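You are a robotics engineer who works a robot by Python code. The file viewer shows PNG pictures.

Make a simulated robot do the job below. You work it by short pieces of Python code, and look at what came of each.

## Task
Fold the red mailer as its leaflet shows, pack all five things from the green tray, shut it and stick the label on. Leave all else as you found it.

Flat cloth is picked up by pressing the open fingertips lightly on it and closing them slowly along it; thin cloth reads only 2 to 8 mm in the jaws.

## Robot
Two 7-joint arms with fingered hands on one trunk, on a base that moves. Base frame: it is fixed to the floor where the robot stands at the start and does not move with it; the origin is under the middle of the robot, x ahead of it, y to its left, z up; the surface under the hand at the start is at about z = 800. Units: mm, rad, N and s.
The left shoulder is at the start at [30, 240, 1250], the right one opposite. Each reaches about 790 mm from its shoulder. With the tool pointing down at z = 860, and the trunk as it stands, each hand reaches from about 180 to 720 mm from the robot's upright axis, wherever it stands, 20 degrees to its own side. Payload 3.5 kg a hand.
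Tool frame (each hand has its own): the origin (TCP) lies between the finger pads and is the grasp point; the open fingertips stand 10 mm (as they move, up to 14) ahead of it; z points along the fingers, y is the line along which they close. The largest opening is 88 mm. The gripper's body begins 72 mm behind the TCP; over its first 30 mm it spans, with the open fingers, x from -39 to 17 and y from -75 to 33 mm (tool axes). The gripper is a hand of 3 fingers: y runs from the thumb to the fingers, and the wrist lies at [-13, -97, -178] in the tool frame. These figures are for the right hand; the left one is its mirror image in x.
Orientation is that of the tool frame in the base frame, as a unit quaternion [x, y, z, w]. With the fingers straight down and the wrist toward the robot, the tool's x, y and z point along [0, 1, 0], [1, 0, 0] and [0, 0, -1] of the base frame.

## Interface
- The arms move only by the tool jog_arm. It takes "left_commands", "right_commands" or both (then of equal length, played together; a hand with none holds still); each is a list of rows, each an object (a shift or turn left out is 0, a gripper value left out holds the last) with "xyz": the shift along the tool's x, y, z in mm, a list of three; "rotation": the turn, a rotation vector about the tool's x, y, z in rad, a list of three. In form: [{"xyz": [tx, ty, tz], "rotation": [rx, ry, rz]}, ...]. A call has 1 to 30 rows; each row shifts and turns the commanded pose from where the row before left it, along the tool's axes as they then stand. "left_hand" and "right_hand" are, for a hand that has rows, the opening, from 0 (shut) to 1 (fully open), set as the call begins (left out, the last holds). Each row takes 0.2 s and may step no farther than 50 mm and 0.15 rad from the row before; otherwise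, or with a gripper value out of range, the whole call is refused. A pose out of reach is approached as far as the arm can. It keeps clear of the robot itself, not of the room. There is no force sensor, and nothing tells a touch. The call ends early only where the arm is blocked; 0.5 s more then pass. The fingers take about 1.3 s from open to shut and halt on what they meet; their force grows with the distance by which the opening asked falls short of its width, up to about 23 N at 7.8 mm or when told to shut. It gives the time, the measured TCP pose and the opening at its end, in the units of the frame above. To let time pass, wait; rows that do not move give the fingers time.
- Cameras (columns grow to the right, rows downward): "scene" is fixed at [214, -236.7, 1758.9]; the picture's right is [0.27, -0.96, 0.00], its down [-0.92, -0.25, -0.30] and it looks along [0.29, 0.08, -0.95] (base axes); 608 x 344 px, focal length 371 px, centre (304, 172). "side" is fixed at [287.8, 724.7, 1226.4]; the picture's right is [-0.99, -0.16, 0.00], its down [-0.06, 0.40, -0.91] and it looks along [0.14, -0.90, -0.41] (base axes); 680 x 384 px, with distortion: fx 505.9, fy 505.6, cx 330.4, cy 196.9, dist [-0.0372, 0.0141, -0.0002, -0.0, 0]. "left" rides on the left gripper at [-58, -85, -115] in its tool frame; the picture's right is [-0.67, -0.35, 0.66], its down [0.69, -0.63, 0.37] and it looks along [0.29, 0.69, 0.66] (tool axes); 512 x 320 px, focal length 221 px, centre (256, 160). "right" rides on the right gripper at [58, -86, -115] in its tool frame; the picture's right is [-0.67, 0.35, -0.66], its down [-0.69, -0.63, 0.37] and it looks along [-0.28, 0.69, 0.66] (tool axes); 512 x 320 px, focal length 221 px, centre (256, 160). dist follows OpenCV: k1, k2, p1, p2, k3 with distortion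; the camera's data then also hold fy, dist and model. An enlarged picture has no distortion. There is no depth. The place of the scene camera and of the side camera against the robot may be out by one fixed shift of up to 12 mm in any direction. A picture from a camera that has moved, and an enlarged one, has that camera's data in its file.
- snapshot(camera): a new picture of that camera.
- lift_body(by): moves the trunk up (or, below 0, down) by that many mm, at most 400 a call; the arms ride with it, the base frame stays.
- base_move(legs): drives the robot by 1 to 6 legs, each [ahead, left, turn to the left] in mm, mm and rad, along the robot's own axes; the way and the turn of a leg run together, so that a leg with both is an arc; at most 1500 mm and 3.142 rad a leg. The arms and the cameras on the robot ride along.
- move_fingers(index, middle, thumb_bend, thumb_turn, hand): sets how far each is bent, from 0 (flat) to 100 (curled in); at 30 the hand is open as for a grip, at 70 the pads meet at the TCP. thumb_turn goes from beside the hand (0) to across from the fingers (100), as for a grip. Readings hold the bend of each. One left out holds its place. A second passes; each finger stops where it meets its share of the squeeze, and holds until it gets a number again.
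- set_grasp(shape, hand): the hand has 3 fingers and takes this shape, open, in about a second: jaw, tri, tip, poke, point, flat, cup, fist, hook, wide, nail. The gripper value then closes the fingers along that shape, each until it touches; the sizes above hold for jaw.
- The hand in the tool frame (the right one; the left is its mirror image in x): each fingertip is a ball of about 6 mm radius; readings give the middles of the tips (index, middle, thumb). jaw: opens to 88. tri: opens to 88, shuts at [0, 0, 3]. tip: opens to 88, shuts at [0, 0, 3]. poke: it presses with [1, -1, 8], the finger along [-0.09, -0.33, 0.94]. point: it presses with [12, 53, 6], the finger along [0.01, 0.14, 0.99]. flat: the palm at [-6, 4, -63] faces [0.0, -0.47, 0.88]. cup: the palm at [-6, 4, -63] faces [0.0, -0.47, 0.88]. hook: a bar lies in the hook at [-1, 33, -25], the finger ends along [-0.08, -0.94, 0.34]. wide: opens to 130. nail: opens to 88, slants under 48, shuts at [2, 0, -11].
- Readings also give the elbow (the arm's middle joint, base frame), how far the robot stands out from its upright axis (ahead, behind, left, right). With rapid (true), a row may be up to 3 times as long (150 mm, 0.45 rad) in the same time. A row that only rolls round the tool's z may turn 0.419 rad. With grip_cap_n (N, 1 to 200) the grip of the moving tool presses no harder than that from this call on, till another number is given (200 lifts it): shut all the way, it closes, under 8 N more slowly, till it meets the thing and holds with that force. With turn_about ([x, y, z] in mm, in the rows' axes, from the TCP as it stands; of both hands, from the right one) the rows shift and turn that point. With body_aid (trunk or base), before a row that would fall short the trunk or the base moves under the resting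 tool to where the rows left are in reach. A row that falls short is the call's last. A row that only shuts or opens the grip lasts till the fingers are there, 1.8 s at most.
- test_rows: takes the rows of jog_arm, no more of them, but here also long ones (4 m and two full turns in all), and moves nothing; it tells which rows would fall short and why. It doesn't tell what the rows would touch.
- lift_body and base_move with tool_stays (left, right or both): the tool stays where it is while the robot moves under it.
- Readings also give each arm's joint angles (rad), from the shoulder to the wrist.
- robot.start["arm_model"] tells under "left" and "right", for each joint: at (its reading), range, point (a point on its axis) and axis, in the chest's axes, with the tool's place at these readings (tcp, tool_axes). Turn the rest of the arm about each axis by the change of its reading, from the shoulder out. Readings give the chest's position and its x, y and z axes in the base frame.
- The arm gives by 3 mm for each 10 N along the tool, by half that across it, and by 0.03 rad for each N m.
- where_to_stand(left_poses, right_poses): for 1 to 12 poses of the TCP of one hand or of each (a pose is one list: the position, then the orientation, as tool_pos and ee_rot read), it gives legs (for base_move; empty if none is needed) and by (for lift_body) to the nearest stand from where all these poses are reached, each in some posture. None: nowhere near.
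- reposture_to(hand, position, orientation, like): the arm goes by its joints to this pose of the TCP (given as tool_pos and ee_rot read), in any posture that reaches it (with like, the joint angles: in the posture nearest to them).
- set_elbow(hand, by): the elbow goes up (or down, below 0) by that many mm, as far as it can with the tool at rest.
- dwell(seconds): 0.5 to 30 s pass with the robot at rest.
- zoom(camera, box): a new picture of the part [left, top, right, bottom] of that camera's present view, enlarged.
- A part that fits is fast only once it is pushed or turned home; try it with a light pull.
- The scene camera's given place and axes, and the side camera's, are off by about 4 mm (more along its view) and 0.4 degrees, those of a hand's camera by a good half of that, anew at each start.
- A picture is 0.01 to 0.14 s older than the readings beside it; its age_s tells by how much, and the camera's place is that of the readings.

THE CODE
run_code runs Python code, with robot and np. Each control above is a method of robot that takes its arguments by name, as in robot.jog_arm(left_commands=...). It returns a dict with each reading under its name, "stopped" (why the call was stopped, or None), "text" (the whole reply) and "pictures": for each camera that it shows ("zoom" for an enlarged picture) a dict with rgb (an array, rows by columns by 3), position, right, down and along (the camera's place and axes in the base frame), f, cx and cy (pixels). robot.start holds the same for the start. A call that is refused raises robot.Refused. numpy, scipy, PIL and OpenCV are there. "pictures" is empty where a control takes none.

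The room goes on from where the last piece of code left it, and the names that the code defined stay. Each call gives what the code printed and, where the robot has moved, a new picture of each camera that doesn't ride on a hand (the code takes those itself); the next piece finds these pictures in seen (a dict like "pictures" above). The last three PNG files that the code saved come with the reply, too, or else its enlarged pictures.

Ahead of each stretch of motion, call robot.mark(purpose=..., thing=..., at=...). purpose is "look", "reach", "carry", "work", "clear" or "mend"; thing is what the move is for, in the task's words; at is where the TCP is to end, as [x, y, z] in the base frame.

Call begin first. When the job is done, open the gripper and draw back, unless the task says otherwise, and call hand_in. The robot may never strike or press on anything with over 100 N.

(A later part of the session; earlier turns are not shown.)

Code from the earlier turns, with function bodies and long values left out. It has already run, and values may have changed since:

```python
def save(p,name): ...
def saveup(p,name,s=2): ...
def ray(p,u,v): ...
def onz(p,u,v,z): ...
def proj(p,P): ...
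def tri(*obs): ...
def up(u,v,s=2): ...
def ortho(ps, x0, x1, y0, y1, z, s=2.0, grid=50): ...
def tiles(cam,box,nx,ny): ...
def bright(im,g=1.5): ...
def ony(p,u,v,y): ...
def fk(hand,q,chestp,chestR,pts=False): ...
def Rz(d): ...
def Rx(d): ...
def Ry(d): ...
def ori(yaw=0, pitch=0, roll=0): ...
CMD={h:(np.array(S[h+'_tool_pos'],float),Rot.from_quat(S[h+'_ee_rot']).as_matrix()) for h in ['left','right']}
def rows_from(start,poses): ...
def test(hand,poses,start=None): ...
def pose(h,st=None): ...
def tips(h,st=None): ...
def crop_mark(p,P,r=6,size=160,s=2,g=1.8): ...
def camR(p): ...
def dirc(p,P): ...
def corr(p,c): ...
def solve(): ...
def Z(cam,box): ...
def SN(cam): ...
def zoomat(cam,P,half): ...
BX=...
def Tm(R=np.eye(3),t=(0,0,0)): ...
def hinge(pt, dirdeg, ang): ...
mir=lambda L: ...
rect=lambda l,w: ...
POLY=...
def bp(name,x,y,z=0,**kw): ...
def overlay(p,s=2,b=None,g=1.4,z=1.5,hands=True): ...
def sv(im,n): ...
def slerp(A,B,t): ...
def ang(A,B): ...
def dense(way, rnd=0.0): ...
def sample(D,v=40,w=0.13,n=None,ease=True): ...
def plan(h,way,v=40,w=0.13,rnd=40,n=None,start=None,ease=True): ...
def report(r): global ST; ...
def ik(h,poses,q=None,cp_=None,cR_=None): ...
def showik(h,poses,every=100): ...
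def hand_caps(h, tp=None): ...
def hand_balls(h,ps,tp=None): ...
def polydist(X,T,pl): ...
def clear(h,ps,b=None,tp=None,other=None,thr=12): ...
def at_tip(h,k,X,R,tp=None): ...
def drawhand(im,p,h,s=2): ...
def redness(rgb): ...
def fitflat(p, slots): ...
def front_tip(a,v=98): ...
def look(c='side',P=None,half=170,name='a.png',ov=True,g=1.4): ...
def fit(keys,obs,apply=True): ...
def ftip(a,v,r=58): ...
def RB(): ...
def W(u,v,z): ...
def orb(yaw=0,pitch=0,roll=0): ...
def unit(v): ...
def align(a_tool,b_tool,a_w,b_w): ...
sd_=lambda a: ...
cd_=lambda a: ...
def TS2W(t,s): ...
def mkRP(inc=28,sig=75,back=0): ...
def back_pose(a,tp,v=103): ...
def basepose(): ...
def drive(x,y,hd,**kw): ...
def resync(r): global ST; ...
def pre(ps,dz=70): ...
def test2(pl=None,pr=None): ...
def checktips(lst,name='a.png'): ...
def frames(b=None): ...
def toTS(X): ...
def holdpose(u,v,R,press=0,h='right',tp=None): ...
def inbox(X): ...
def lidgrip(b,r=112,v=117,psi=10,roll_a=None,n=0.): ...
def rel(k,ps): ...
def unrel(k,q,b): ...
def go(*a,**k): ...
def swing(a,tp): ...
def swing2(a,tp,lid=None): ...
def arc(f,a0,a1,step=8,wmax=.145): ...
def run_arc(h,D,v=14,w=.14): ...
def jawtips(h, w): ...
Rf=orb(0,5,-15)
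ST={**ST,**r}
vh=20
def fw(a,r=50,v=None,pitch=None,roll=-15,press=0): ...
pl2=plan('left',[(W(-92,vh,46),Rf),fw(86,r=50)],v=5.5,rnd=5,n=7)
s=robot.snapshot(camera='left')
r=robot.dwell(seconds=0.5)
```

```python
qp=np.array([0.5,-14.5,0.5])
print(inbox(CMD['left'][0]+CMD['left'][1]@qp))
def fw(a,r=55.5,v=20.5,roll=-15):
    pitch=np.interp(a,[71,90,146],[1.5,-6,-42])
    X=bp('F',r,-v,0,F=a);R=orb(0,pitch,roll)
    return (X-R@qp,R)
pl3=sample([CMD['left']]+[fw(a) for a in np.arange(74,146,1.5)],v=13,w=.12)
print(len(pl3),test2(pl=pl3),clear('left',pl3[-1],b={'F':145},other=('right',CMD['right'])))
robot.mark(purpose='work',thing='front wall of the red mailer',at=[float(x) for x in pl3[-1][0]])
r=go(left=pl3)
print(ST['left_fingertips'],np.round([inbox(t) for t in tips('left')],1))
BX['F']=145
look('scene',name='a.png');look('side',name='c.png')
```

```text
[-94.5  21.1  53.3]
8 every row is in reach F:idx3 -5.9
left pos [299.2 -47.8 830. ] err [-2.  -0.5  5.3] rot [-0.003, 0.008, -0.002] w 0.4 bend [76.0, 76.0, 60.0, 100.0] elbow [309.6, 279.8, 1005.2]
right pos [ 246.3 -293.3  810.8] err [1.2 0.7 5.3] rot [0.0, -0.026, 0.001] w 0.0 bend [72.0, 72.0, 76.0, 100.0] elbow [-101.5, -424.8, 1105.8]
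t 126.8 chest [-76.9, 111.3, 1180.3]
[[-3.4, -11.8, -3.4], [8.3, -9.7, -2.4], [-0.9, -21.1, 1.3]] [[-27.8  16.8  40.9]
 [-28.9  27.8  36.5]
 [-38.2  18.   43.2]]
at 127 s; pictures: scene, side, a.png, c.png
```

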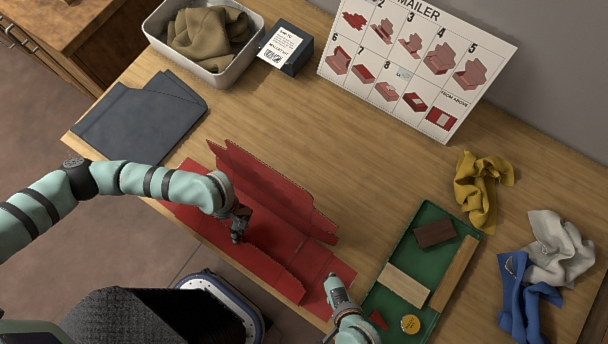

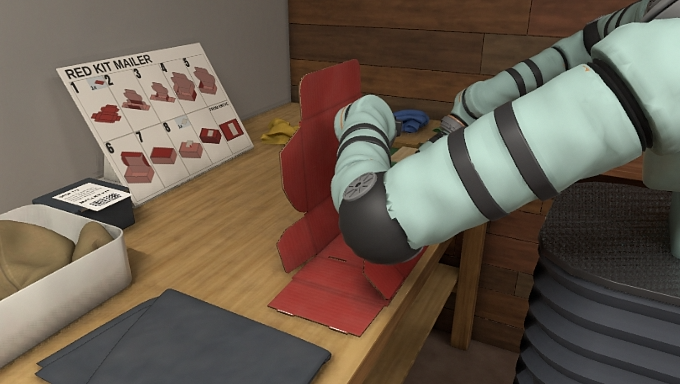

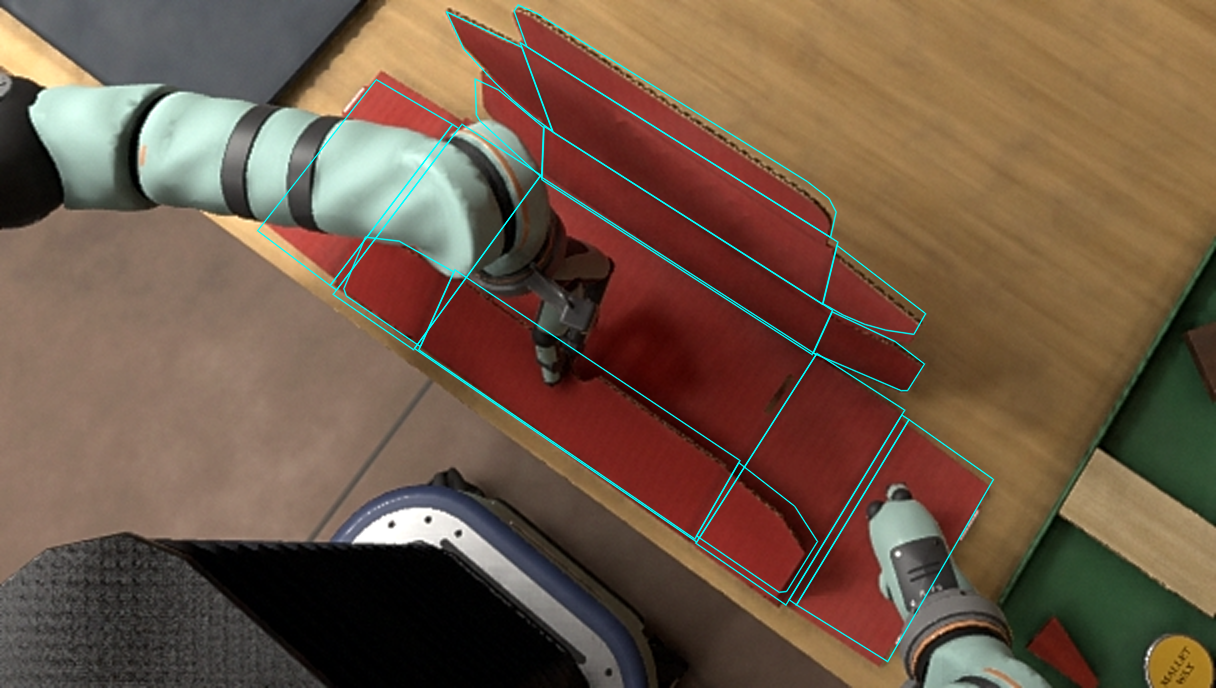

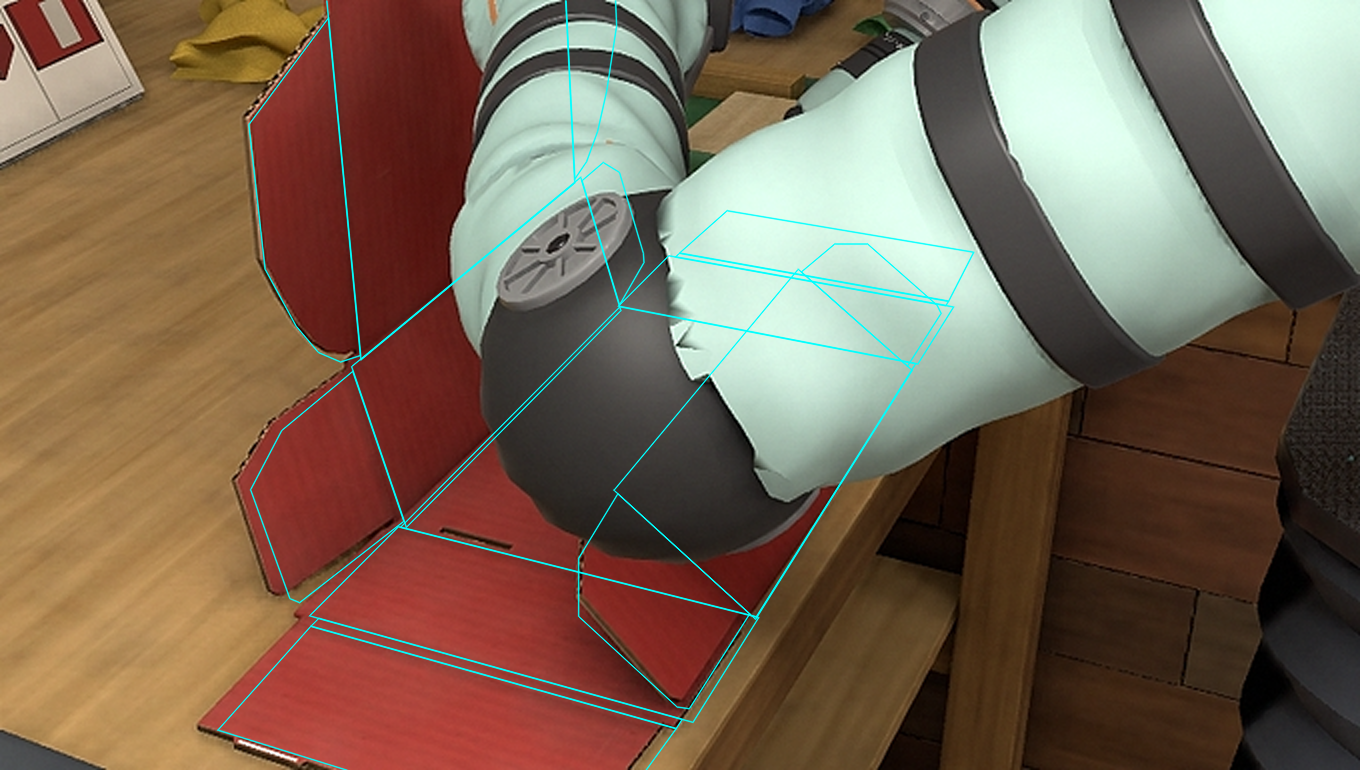

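```python
r=robot.dwell(seconds=1.5)
pl4=sample([CMD['left']]+[fw(a,r=np.interp(a,[85,105],[53,55.5])) for a in np.arange(143,84,-1.5)],v=14,w=.13)
robot.mark(purpose='work',thing='front wall of the red mailer (stand it upright and hold the box down)',at=[float(x) for x in pl4[-1][0]])
r=go(left=pl4)
print(ST['left_fingertips'],np.round([inbox(t) for t in tips('left')],1))
BX['F']=85
look('scene',name='a.png');look('left',half=None,name='b.png');look('right',half=None,name='c.png')
```

```text
left pos [256.2 -31.5 856.6] err [-0.   1.8  2.7] rot [-0.005, 0.002, -0.003] w 0.3 bend [76.0, 76.0, 60.0, 100.0] elbow [292.6, 315.7, 982.2]
right pos [ 246.3 -293.3  810.8] err [1.2 0.7 5.3] rot [0.001, -0.024, 0.001] w 0.0 bend [72.0, 72.0, 76.0, 100.0] elbow [-97.8, -426.4, 1108.0]
t 130.3 chest [-75.6, 109.9, 1178.9]
[[-2.9, -12.2, -2.6], [7.6, -9.6, -2.0], [-0.5, -19.7, 1.5]] [[-79.6  19.8  60.7]
 [-77.2  29.7  57.2]
 [-87.4  21.   56.6]]
at 130 s; pictures: scene, side, a.png, b.png, c.png
```

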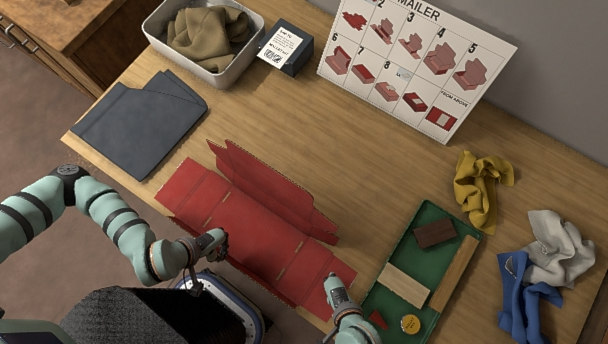

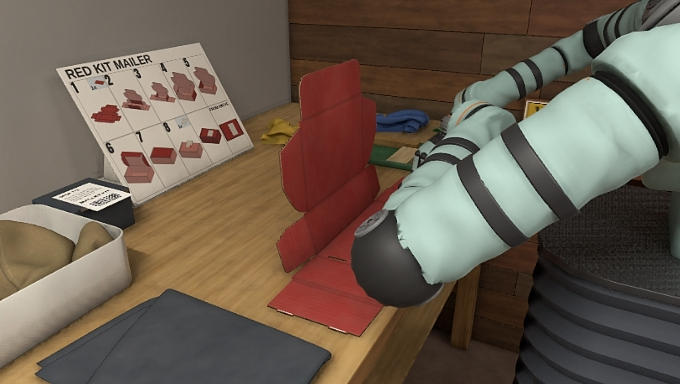

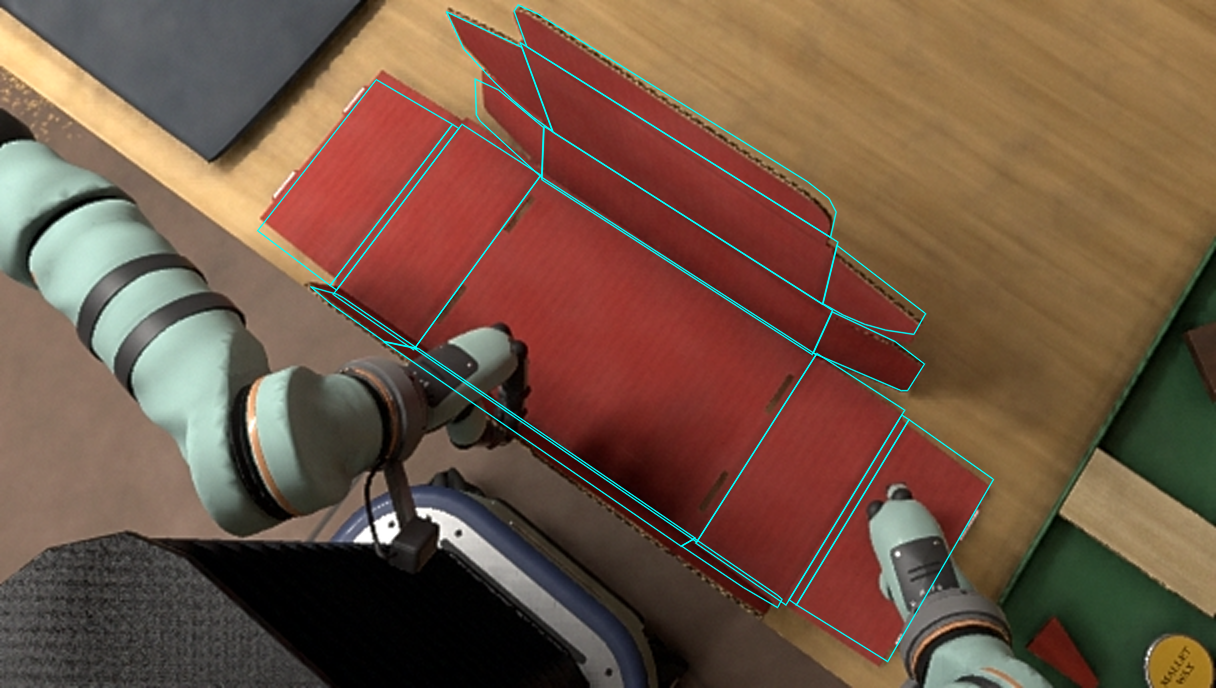

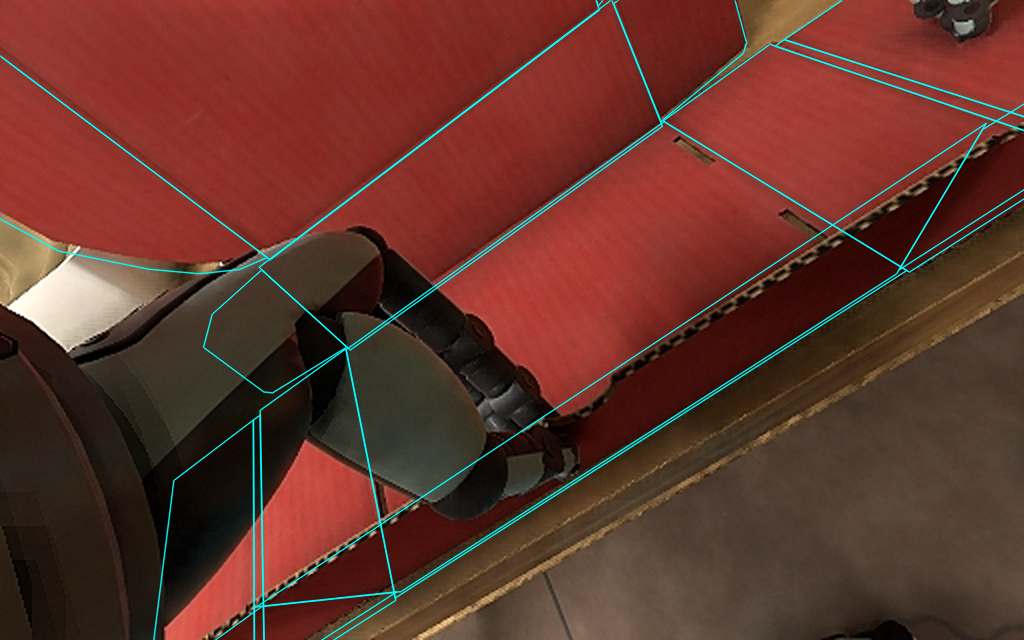

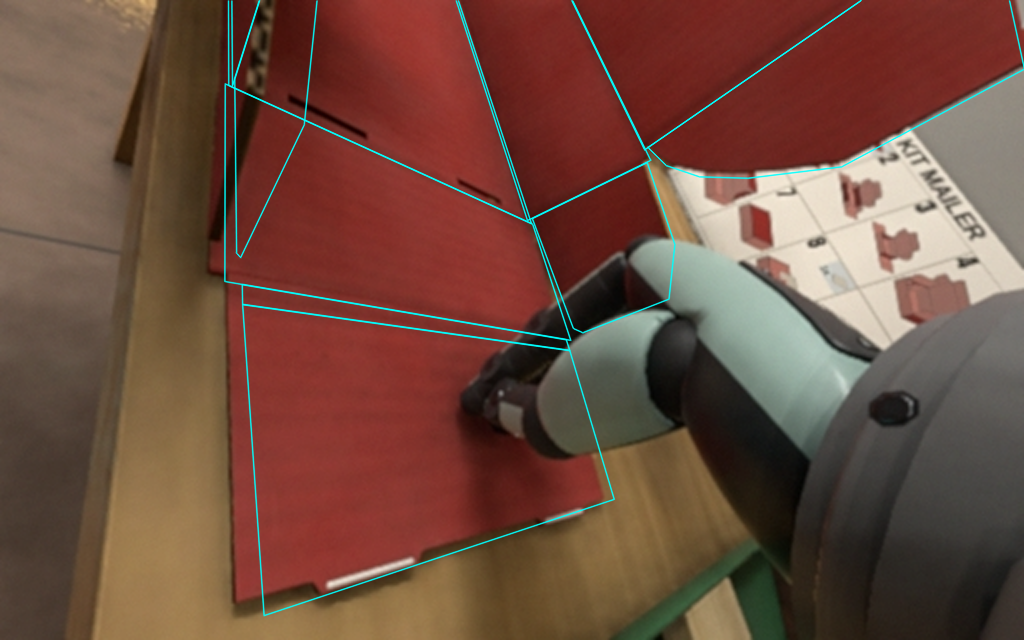

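```python
fit(['x','y','th'],[('a','iL',(71,-70.5),(382,71)),('a','iL',(71,70.5),(262,216)),('a','iR',(71,-70.5),(882,665)),('c','iR',(71,-70.5),(235,601)),('c','iR',(71,70.5),(604,499))])
fit(['F'],[('a','eFR',(72,-54),(766,612)),('a','eFL',(72,54),(306,286))])
def touch(h,R,tp,panel,xy,b,k=0,side=-1,parts=('idx','mid'),gap=0):
    T=frames({**BX,**b})[panel];n=T[:3,2]*side
    X=(T@np.array([xy[0],xy[1],0,1.]))[:3];ref=np.array(tp[k]) if np.isscalar(k) else np.mean([tp[i] for i in k],0)
    P0=X-R@ref
    B_,r_,N_=hand_balls(h,(P0,R),tp);m=np.array([nm.startswith(parts) for nm in N_])
    for d in np.arange(45,0,-.25):
        dd=polydist(B_[m]+n*d,T,POLY[panel])-r_[m]
        if dd.min()<=gap: break
    return (P0+n*d,R),d,N_[m][np.argmin(dd)]
tpo=jawtips('right',38)
def earB(phi,h='right',Bw=None):
    g=1 if h=='right' else -1;e='eBR' if h=='right' else 'eBL';tp=jawtips(h,38)
    Bw=np.interp(phi,[-12,35],[71,82]) if Bw is None else Bw
    R=orb(g*np.interp(phi,[0,70,130],[0,5,12]),0,g*np.interp(phi,[0,60,130],[50,52,52]))
    b={'B':Bw,e:phi}
    ps,d,nm=touch(h,R,tp,e,(55,g*20),b)
    return ps,b,d,nm
for phi in (-12,0,20,45,70,90,110,128):
    ps,b,d,nm=earB(phi)
    print(phi,np.round(inbox(ps[0])),d,nm,np.round([inbox(ps[0]+ps[1]@t) for t in tpo]).tolist(),'|',clear('right',ps,b,tpo,other=('left',CMD['left'])),'||',clear('right',ps,{**b,'B':92},tpo,thr=8))
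```

```text
{'x': 316.7, 'y': -71.2, 'th': -0.3279} res mm [1.  1.5 2.4 0.2 1.6]
{'F': 79.1} res mm [2.2 3. ]
-12 [  79. -179.   12.] 10.75 idx2 [[104.0, -172.0, 13.0], [104.0, -180.0, 2.0], [54.0, -175.0, 10.0]] | eBR:idx2 -0.1; oR:th3 0.4; table:mid3 -4.0 || eBR:mid3 7.2; oR:th3 0.4; table:mid3 -4.0
0 [  65. -182.   18.] 7.5 idx3 [[89.0, -175.0, 19.0], [90.0, -184.0, 8.0], [39.0, -179.0, 15.0]] | eBR:idx3 -0.2; oR:th3 5.7; table:mid3 1.4 || eBR:mid3 5.7; oR:th3 5.7; table:mid3 1.4
20 [  45. -182.   23.] 7.5 idx3 [[69.0, -175.0, 23.0], [70.0, -183.0, 12.0], [19.0, -179.0, 20.0]] | eBR:idx3 -0.2; oR:mid3 3.1; sR:mid3 9.2; table:mid3 6.1 || eBR:idx3 4.5; oR:mid3 3.1; table:mid3 6.1
45 [  22. -173.   25.] 7.5 idx3 [[46.0, -164.0, 26.0], [47.0, -173.0, 15.0], [-4.0, -171.0, 22.0]] | eBR:idx3 -0.2; oR:mid3 5.5; table:mid3 8.5 || eBR:idx3 2.6; oR:mid3 5.5
70 [   7. -155.   27.] 7.5 idx3 [[31.0, -146.0, 28.0], [32.0, -154.0, 17.0], [-19.0, -154.0, 25.0]] | eBR:idx3 -0.2; oR:mid3 7.6; table:mid3 10.6 || eBR:idx3 1.2; oR:mid3 7.6
90 [   1. -138.   28.] 7.5 idx3 [[25.0, -128.0, 29.0], [26.0, -136.0, 18.0], [-25.0, -138.0, 25.0]] | eBR:idx3 -0.2; oR:mid3 8.4; table:mid3 11.4 || eBR:idx3 -0.2
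110 [   2. -119.   28.] 7.5 idx3 [[26.0, -109.0, 29.0], [27.0, -117.0, 18.0], [-23.0, -120.0, 25.0]] | base:mid3 8.3; eBR:idx3 -0.2; oR:mid3 9.6; table:mid3 11.3 || eBR:idx3 -1.7
128 [   9. -104.   27.] 7.5 idx3 [[32.0, -92.0, 28.0], [34.0, -100.0, 17.0], [-17.0, -106.0, 24.0]] | base:mid3 7.4; eBR:idx3 -0.2; table:mid3 10.4 || base:mid3 7.4; eBR:idx3 -2.8
at 130 s; pictures: none, as the robot has not moved
```

```python
def earB(phi,h='right',Bw=None,B0=71):
    g=1 if h=='right' else -1;e='eBR' if h=='right' else 'eBL';tp=jawtips(h,38)
    Bw=np.interp(phi,[-12,35],[B0,82]) if Bw is None else Bw
    R=orb(g*np.interp(phi,[0,70,130],[0,5,12]),-3,g*np.interp(phi,[0,60,130],[48,52,52]))
    b={'B':Bw,e:phi}
    hh=np.interp(phi,[-12,0,20,130],[27,21.5,21,21])
    ps,d,nm=touch(h,R,tp,e,(54,g*hh),b)
    return ps,b,d,nm
A=[earB(phi)[0] for phi in np.arange(-12,129,5)]
R0e=A[0][1];a0=inbox(A[0][0])
way=[(CMD['right'][0]+[0,0,26],CMD['right'][1]),(W(a0[0]+5,a0[1]-42,a0[2]+14),R0e),(W(a0[0]+6,a0[1],a0[2]),R0e)]
pr1=plan('right',way,v=30,w=.14,rnd=22)
pr2=sample([pr1[-1]]+A,v=11,w=.1)
for p in pr1: print(np.round(inbox(p[0])),clear('right',p,tp=tpo,thr=8))
print(len(pr1),len(pr2),test2(pr=pr1+pr2))
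for q in ik('right',pr1[::3]+pr2[::4]): print(np.round(q[0],2),np.round(q[1]),np.round(q[2]),round(q[3],3))
```

```text
[   5. -234.   23.] iR:th3 6.8
[  14. -232.   31.] 
[  24. -231.   32.] 
[  33. -229.   33.] 
[  43. -227.   33.] 
[  53. -226.   34.] 
[  62. -224.   34.] 
[  72. -221.   34.] 
[  81. -214.   33.] 
[  86. -189.   25.] eBR:idx3 5.3; table:mid3 7.0
[  87. -178.   21.] eBR:idx1 6.1; table:mid3 3.2
11 14 every row is in reach
[ 0.7  1.3 -1.1  1.8  1.7 -0.5 -0.3] [ -99. -425. 1114.] [ 153. -364.  990.] 0.001
[ 0.7  1.2 -1.1  1.7  2.  -0.5 -0.2] [ -86. -422. 1104.] [ 173. -389.  983.] 0.001
[ 0.7  1.2 -1.   1.5  2.2 -0.5 -0.1] [ -74. -415. 1086.] [ 187. -405.  965.] 0.001
[ 0.8  1.1 -1.1  1.5  2.3 -0.3  0.1] [ -49. -404. 1070.] [ 206. -382.  939.] 0.0
[ 0.8  1.1 -1.2  1.5  2.2 -0.3  0.1] [ -46. -405. 1073.] [ 204. -369.  935.] 0.0
[ 0.7  1.2 -1.1  1.6  2.2 -0.3  0.1] [ -82. -412. 1074.] [ 165. -364.  936.] 0.0
[ 0.7  1.2 -1.1  1.8  2.2 -0.2  0.1] [ -90. -412. 1072.] [ 151. -339.  934.] 0.0
[ 0.8  1.1 -1.2  1.7  2.2 -0.2  0.1] [ -57. -405. 1068.] [ 179. -311.  934.] 0.0
at 130 s; pictures: scene, side
```

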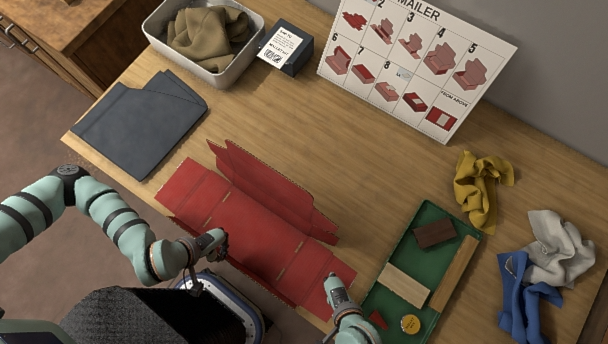

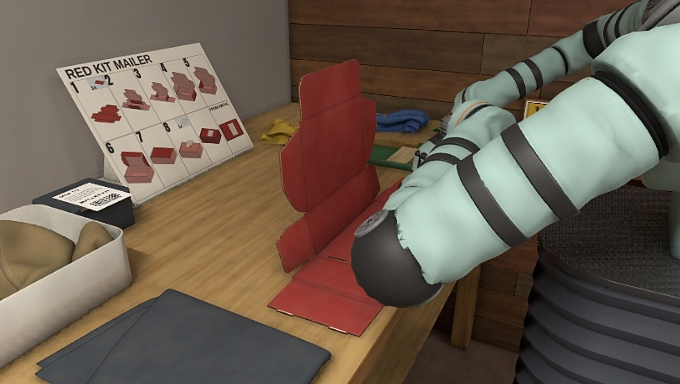

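```python
robot.mark(purpose='reach',thing='back right ear of the red mailer',at=[float(x) for x in pr1[-1][0]])
PL,RL=CMD['left']
pl=plan('left',[(PL+RB()@np.array([4,0,-2.3]),RL)],v=3,n=2)
r=go(left=pl,right=pr1,rh=0.40)
print(ST['right_fingertips'],np.round([inbox(t) for t in tips('right')],1))
BX['F']=83
look('scene',name='a.png');look('right',half=None,name='c.png')
```

```text
left pos [260.4 -34.4 855.6] err [0.4 0.2 4. ] rot [-0.001, 0.002, -0.004] w 0.5 bend [77.0, 76.0, 60.0, 100.0] elbow [291.7, 312.9, 982.5]
right pos [ 343.  -265.9  819.7] err [ 1.7  1.6 -1.2] rot [-0.005, -0.019, 0.005] w 34.7 bend [53.0, 54.0, 54.0, 100.0] elbow [-43.5, -401.7, 1064.3]
t 133.6 chest [-74.5, 109.2, 1178.4]
[[4.9, 24.4, 3.6], [-8.6, 23.6, 3.2], [0.1, -24.1, 2.3]] [[ 112.  -169.8   20.1]
 [ 110.9 -179.1   10.4]
 [  63.5 -174.2   19. ]]
at 134 s; pictures: scene, side, a.png, c.png
```

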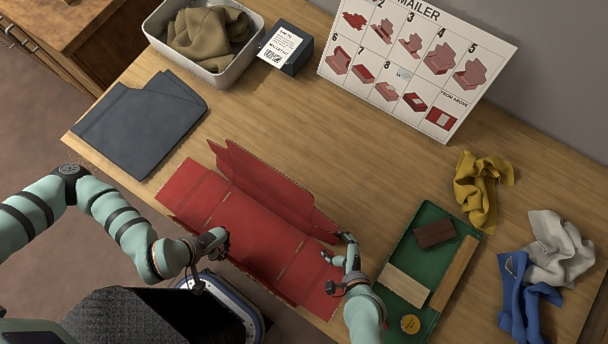

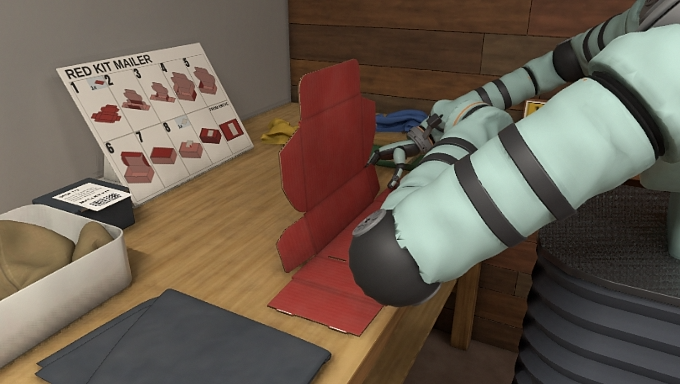

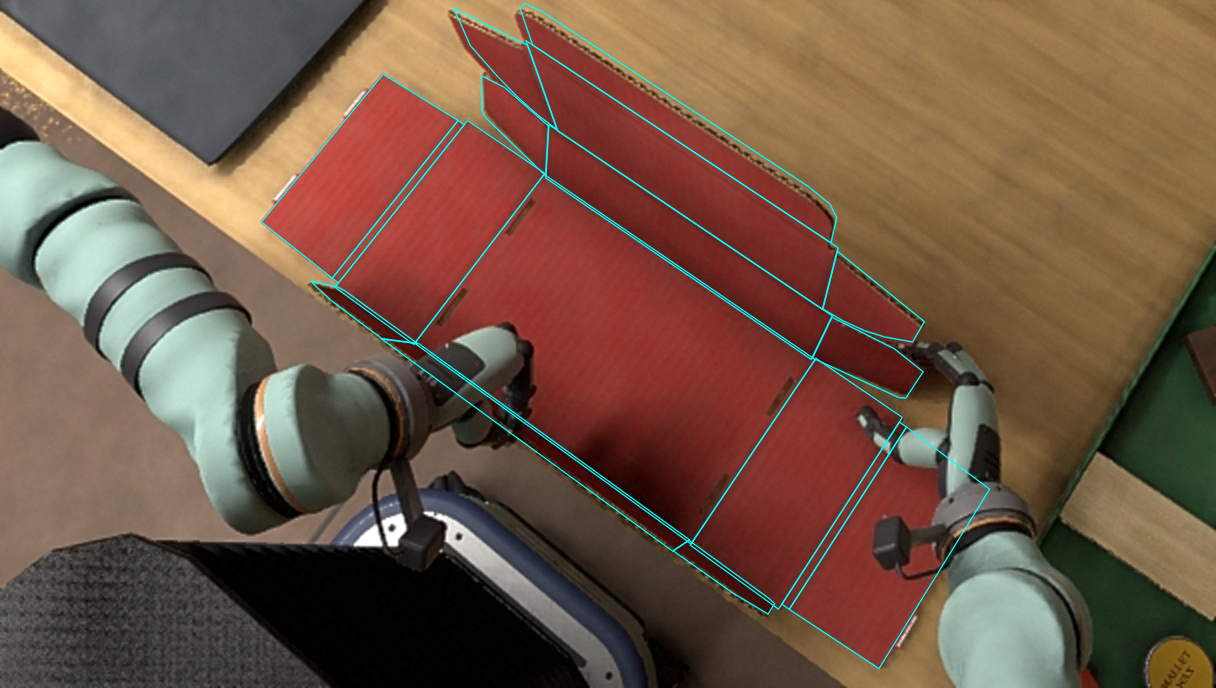

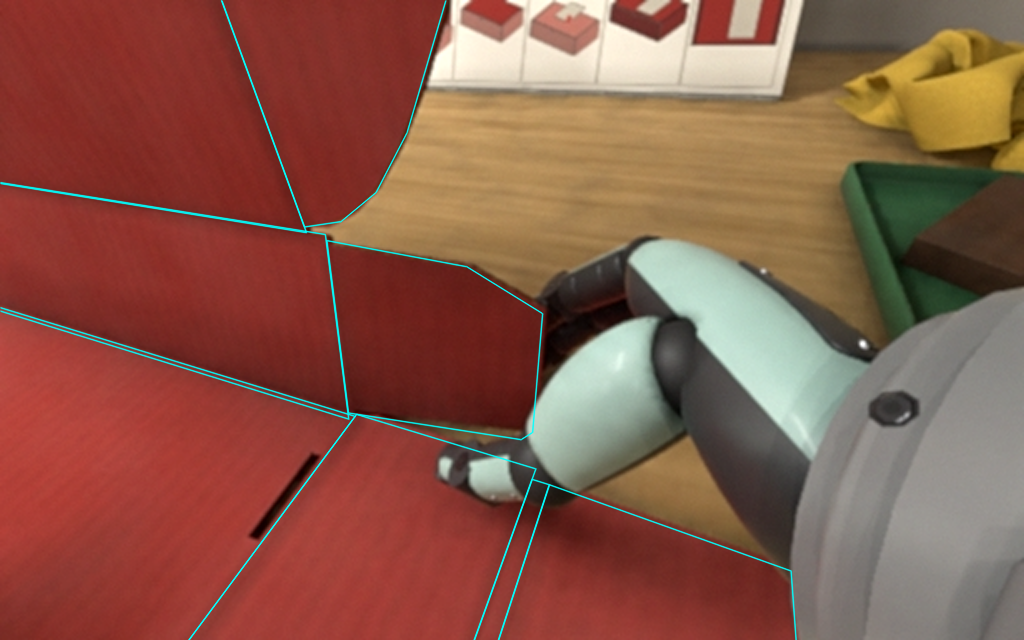

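```python
robot.mark(purpose='work',thing='back right ear of the red mailer',at=[float(x) for x in A[-1][0]])
r=go(right=sample([CMD['right']]+A[:14],v=11,w=.1))
print(ST['right_fingertips'],np.round([inbox(t) for t in tips('right')],1))
BX.update(B=82,eBR=53)
look('scene',name='a.png');look('side',name='b.png');look('right',half=None,name='c.png')
```

```text
left pos [260.6 -34.3 855.7] err [0.6 0.3 4.1] rot [-0.001, 0.002, -0.006] w 0.1 bend [76.0, 76.0, 60.0, 100.0] elbow [291.7, 312.9, 982.5]
right pos [ 279.2 -234.9  823.6] err [ 0.2  0.1 -4.4] rot [-0.005, -0.016, -0.0] w 35.5 bend [55.0, 54.0, 54.0, 100.0] elbow [-92.5, -411.6, 1065.5]
t 135.6 chest [-74.7, 109.2, 1178.7]
[[5.3, 23.2, 2.9], [-8.6, 23.6, 3.2], [0.1, -24.1, 2.3]] [[  40.1 -160.    25.1]
 [  40.6 -168.4   14.1]
 [  -7.  -166.8   23.1]]
at 136 s; pictures: scene, side, a.png, b.png, c.png
```

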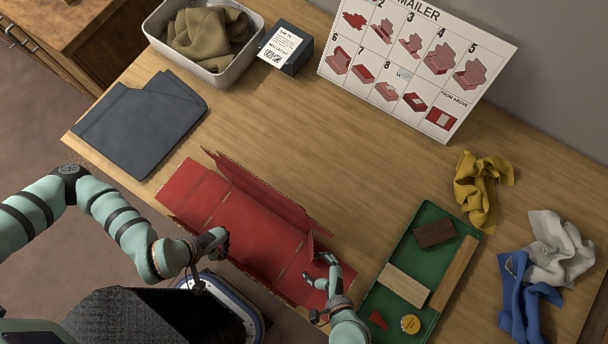

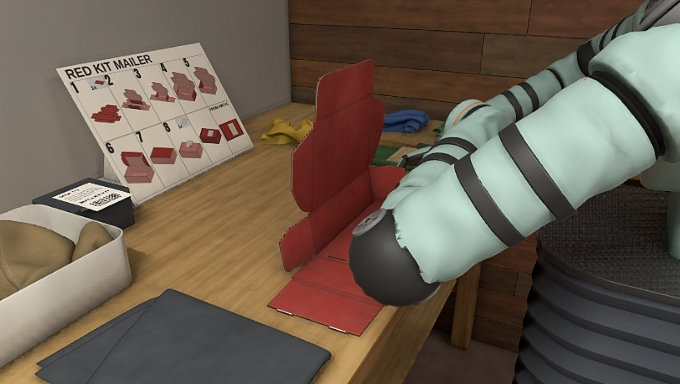

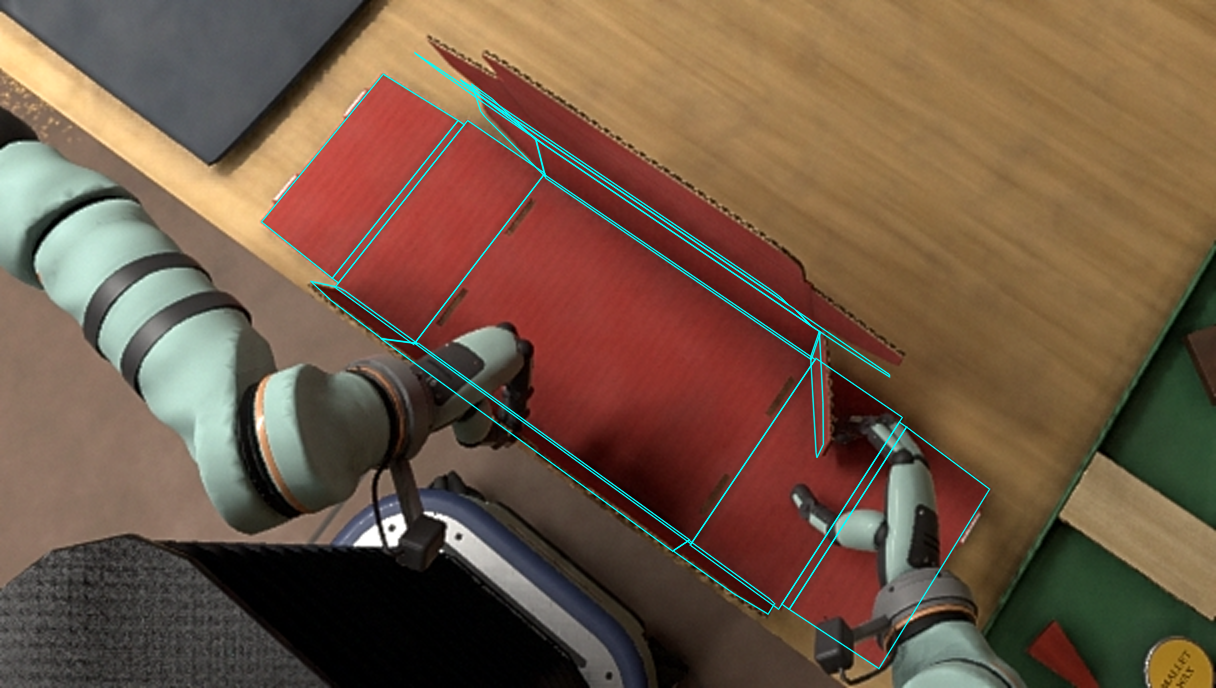

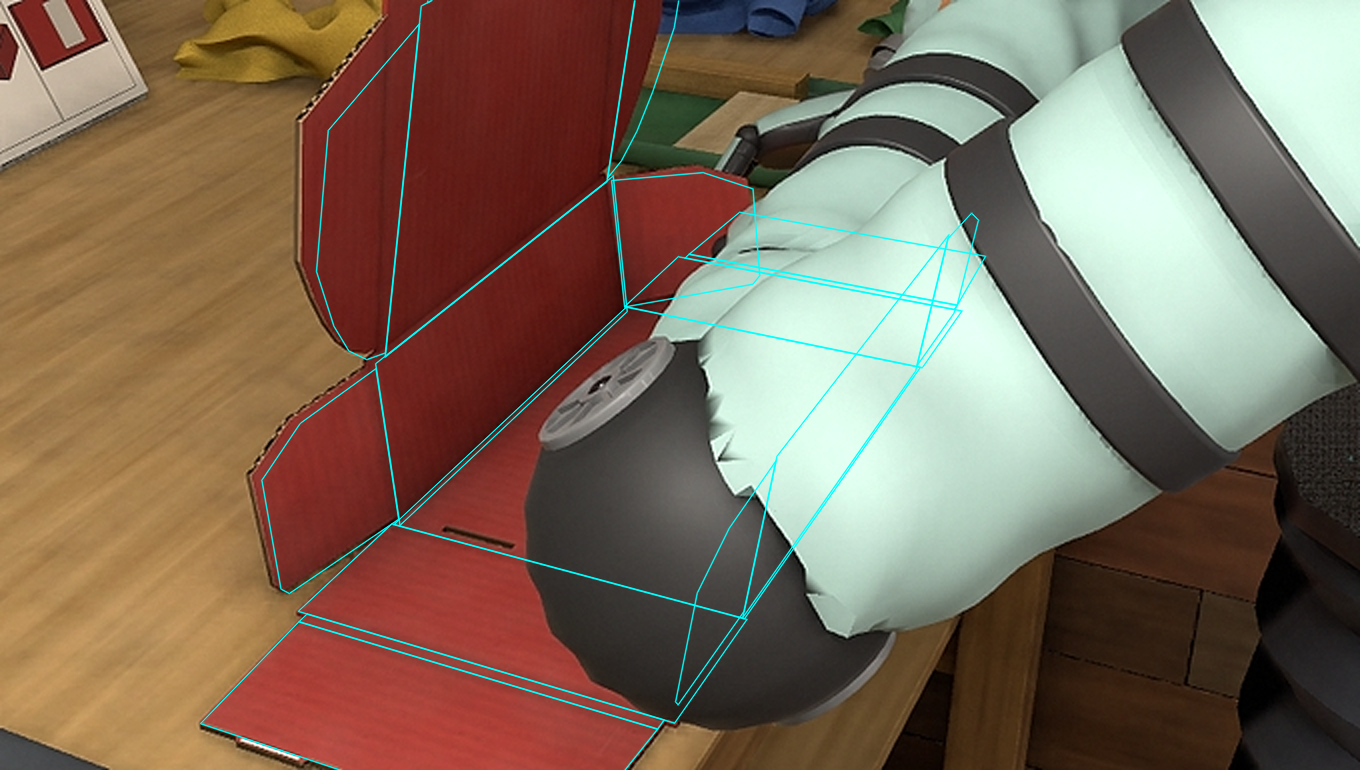

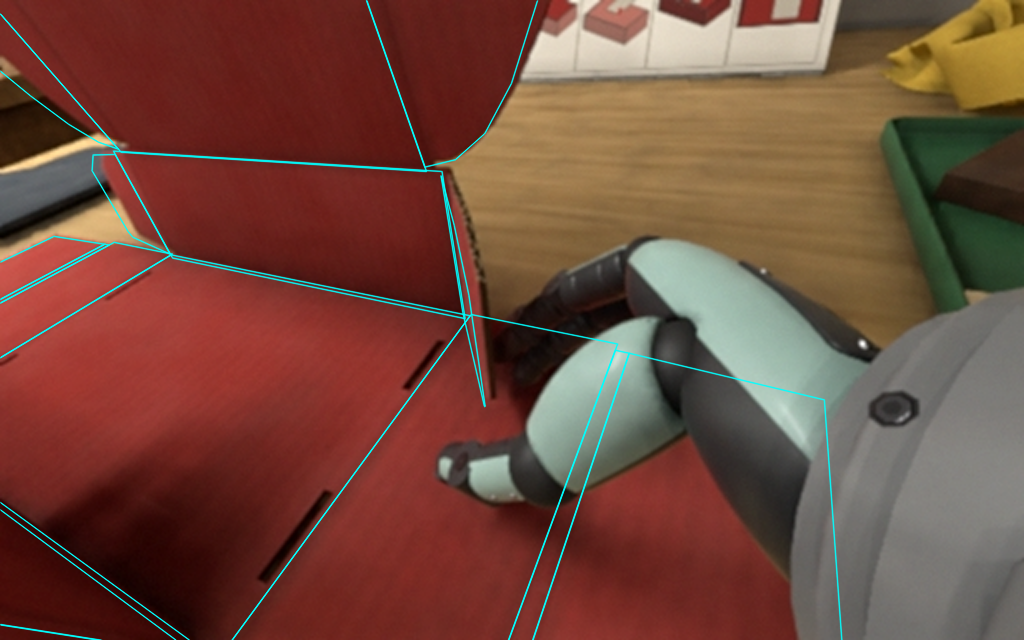

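```python
r=go(right=sample([CMD['right']]+A[14:],v=13,w=.1))
print(ST['right_fingertips'],np.round([inbox(t) for t in tips('right')],1))
BX.update(B=78,eBR=126)
look('scene',name='a.png');look('side',name='b.png');look('right',half=None,name='c.png')
```

```text
left pos [260.6 -34.3 855.6] err [0.6 0.3 4. ] rot [-0.003, 0.001, -0.007] w 0.1 bend [76.0, 76.0, 60.0, 100.0] elbow [291.7, 312.9, 982.5]
right pos [ 292.8 -172.6  827.1] err [ 0.4  0.9 -2. ] rot [-0.001, -0.022, -0.0] w 35.3 bend [54.0, 54.0, 54.0, 100.0] elbow [-55.9, -402.4, 1061.1]
t 137.4 chest [-74.7, 109.3, 1178.7]
[[5.3, 23.2, 2.9], [-8.6, 23.6, 3.2], [0.1, -24.1, 2.3]] [[  31.7  -93.5   28.8]
 [  33.4 -101.6   17.6]
 [ -14.  -106.8   26.5]]
at 137 s; pictures: scene, side, a.png, b.png, c.png
```

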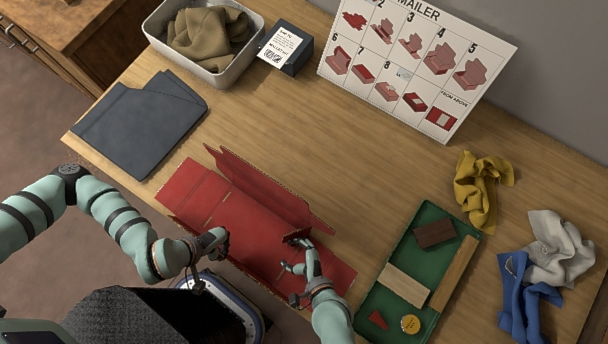

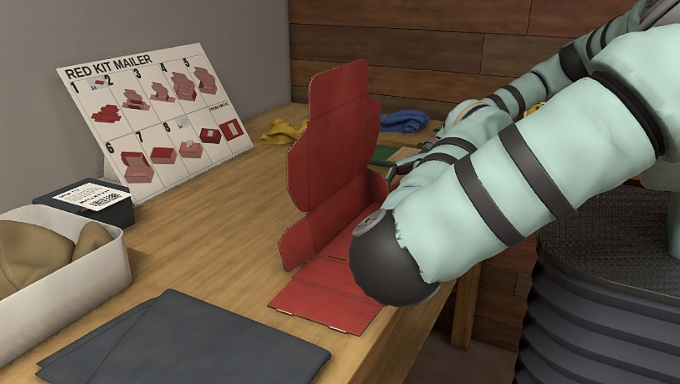

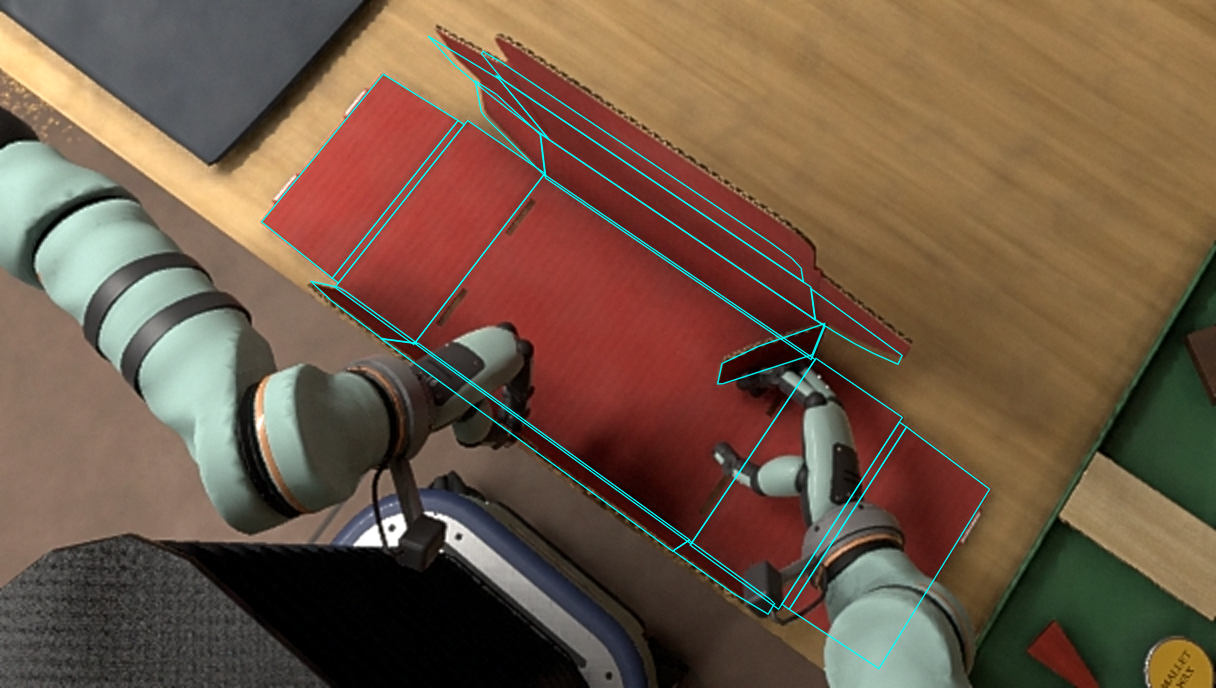

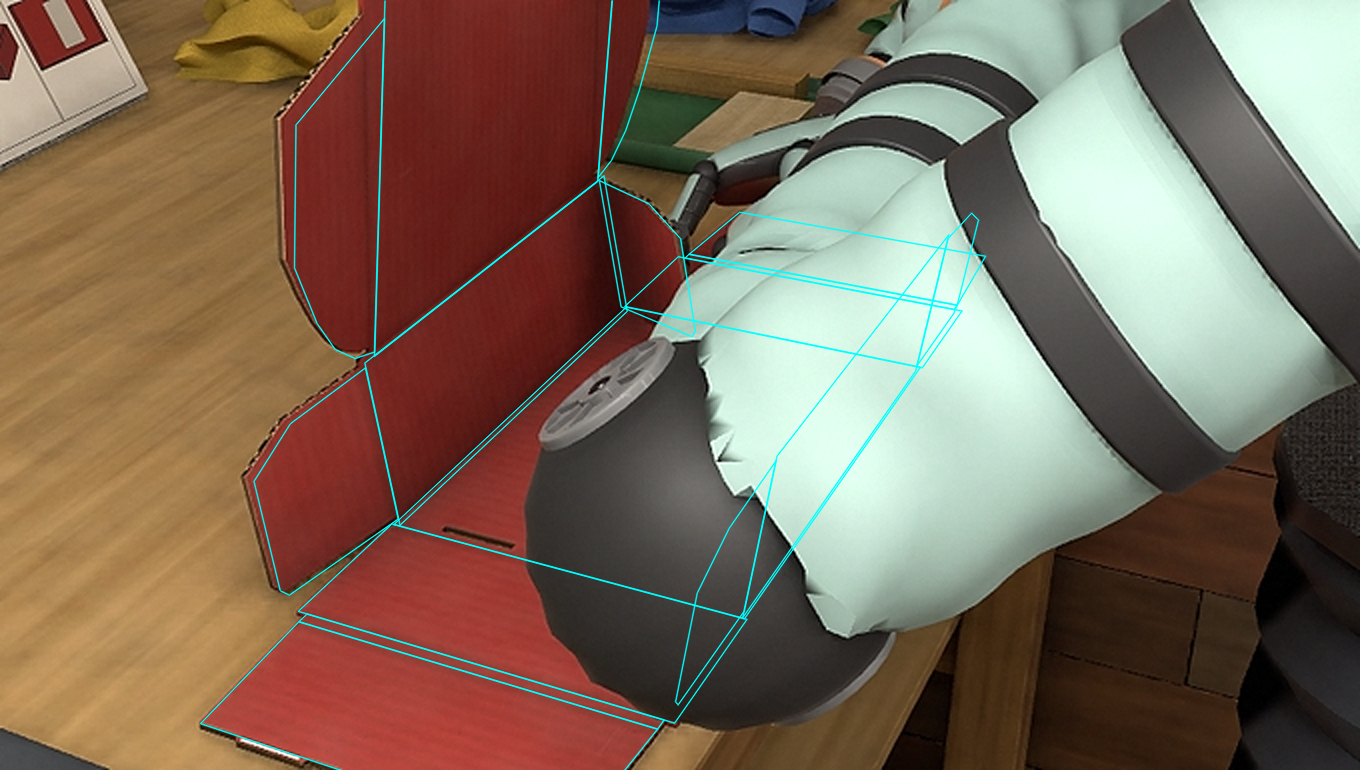

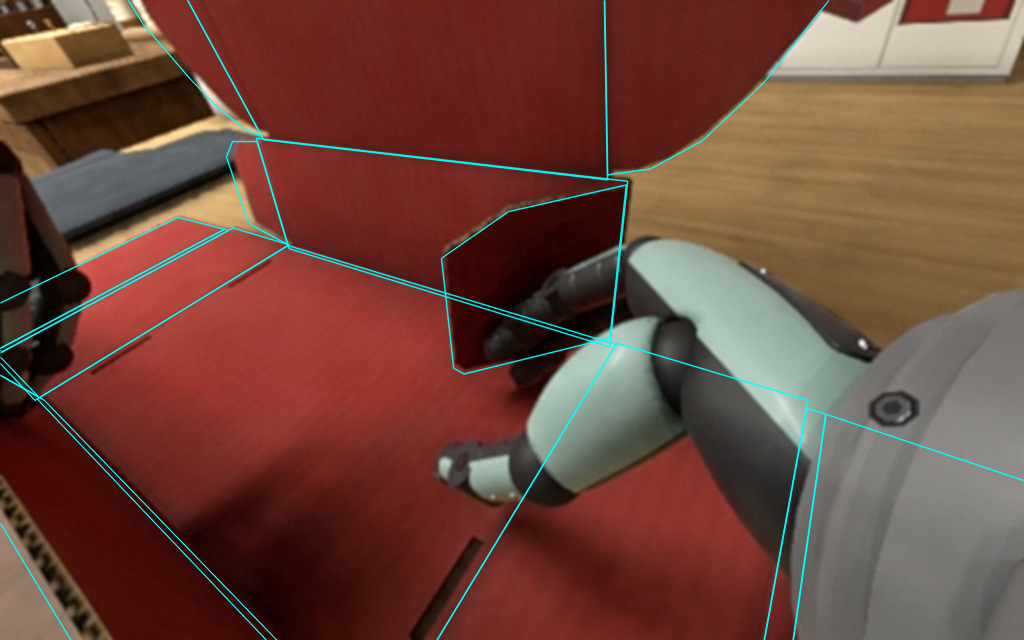

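```python
def earF(phi,h='right',Fw=None):
    g=1 if h=='right' else -1;e='eFR' if h=='right' else 'eFL';tp=jawtips(h,0)
    R=orb(g*np.interp(phi,[0,60,130],[25,35,50]),np.interp(phi,[0,60,130],[22,18,10]),g*np.interp(phi,[0,60,130],[32,36,36]))
    b={'F':BX['F'] if Fw is None else Fw,e:phi}
    ps,d,nm=touch(h,R,tp,e,(50,-g*34),b,k=[0,1],parts=('idx','mid','th'))
    return ps,b,d,nm
tpc=jawtips('right',0)
for phi in (-3,20,45,70,90,110,132):
    ps,b,d,nm=earF(phi)
    print(phi,np.round(inbox(ps[0])),d,nm,'|',clear('right',ps,{**b,'eBR':68,'B':72},tpc,other=('left',CMD['left']),thr=25))
AF=[earF(phi)[0] for phi in np.arange(-3,133,5)]
pa=sample([CMD['right']]+[earB(phi)[0] for phi in (131,135)],v=6,w=.1)
Rb=pa[-1][1];f0=inbox(AF[0][0]);Rf0=AF[0][1]
way=[(W(-6,-140,33),Rb),(W(-25,-205,45),Rb),(W(-85,-232,52),slerp(Rb,Rf0,.7)),(W(f0[0]-18,f0[1]-14,f0[2]+4),Rf0),(W(f0[0]-5,f0[1],f0[2]),Rf0)]
pb=plan('right',way,v=30,w=.14,rnd=22,start=pa[-1])
for i,p in enumerate(pb): print(np.round(inbox(p[0])),clear('right',p,{'eBR':68,'B':72},tp=jawtips('right',max(0,35-max(0,i-2)*13)),thr=12))
pc=sample([pb[-1]]+AF,v=12,w=.1)
print(len(pa),len(pb),len(pc),test2(pr=pa+pb+pc))
for q in ik('right',pb[::3]+pc[::4]): print(np.round(q[0],2),np.round(q[1]),np.round(q[2]),round(q[3],3))
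```

```text
-3 [-126. -171.   32.] 37.25 mid1 | eFR:mid1 -0.2
20 [ -98. -181.   35.] 30.0 mid1 | eFR:mid1 -0.2; oR:mid3 22.7; table:mid3 23.9
45 [ -65. -173.   40.] 19.0 mid2 | eFR:mid2 -0.2; oR:mid3 24.7
70 [ -44. -154.   42.] 13.25 idx2 | eFR:idx2 -0.1
90 [ -36. -137.   44.] 12.0 idx2 | eBR:mid1 16.6; eFR:idx2 -0.1
110 [ -34. -119.   44.] 12.0 idx3 | eBR:mid1 14.6; eFR:idx3 -0.1
132 [ -39. -101.   43.] 12.5 idx3 | eBR:palm 23.0; eFR:idx3 -0.2
[   6. -114.   30.] base:mid3 9.6; eBR:idx1 -9.0
[  -5. -140.   33.] eBR:idx2 -7.9
[ -13. -166.   38.] eBR:idx3 5.5
[ -22. -192.   43.] 
[ -40. -211.   47.] 
[ -59. -220.   49.] 
[ -80. -227.   50.] 
[-104. -217.   47.] 
[-125. -200.   41.] 
[-139. -179.   34.] 
[-131. -171.   32.] eFR:mid1 8.1
2 11 14 every row is in reach
[ 0.7  1.1 -1.2  1.7  2.2 -0.3  0.1] [ -62. -406. 1066.] [ 177. -317.  935.] 0.0
[ 0.5  1.2 -0.9  1.8  2.4 -0.5 -0.1] [-130. -414. 1073.] [ 126. -381.  947.] 0.001
[ 0.   1.3 -0.5  1.9  2.5 -0.5 -0.6] [-213. -400. 1076.] [  45. -385.  952.] 0.0
[-0.2  1.2 -0.5  2.1  2.3 -0.3 -0.9] [-256. -374. 1057.] [  -4. -316.  931.] 0.0
[-0.1  1.2 -0.5  2.1  2.3 -0.3 -0.8] [-239. -380. 1053.] [  12. -314.  929.] 0.0
[ 0.1  1.2 -0.6  1.9  2.4 -0.5 -0.7] [-190. -395. 1049.] [  71. -351.  937.] 0.001
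[ 0.4  1.1 -0.8  1.8  2.4 -0.7 -0.6] [-123. -403. 1046.] [ 141. -353.  946.] 0.0
[ 0.7  1.  -1.   1.7  2.4 -0.8 -0.4] [ -58. -400. 1053.] [ 202. -319.  960.] 0.0
at 137 s; pictures: scene, side
```

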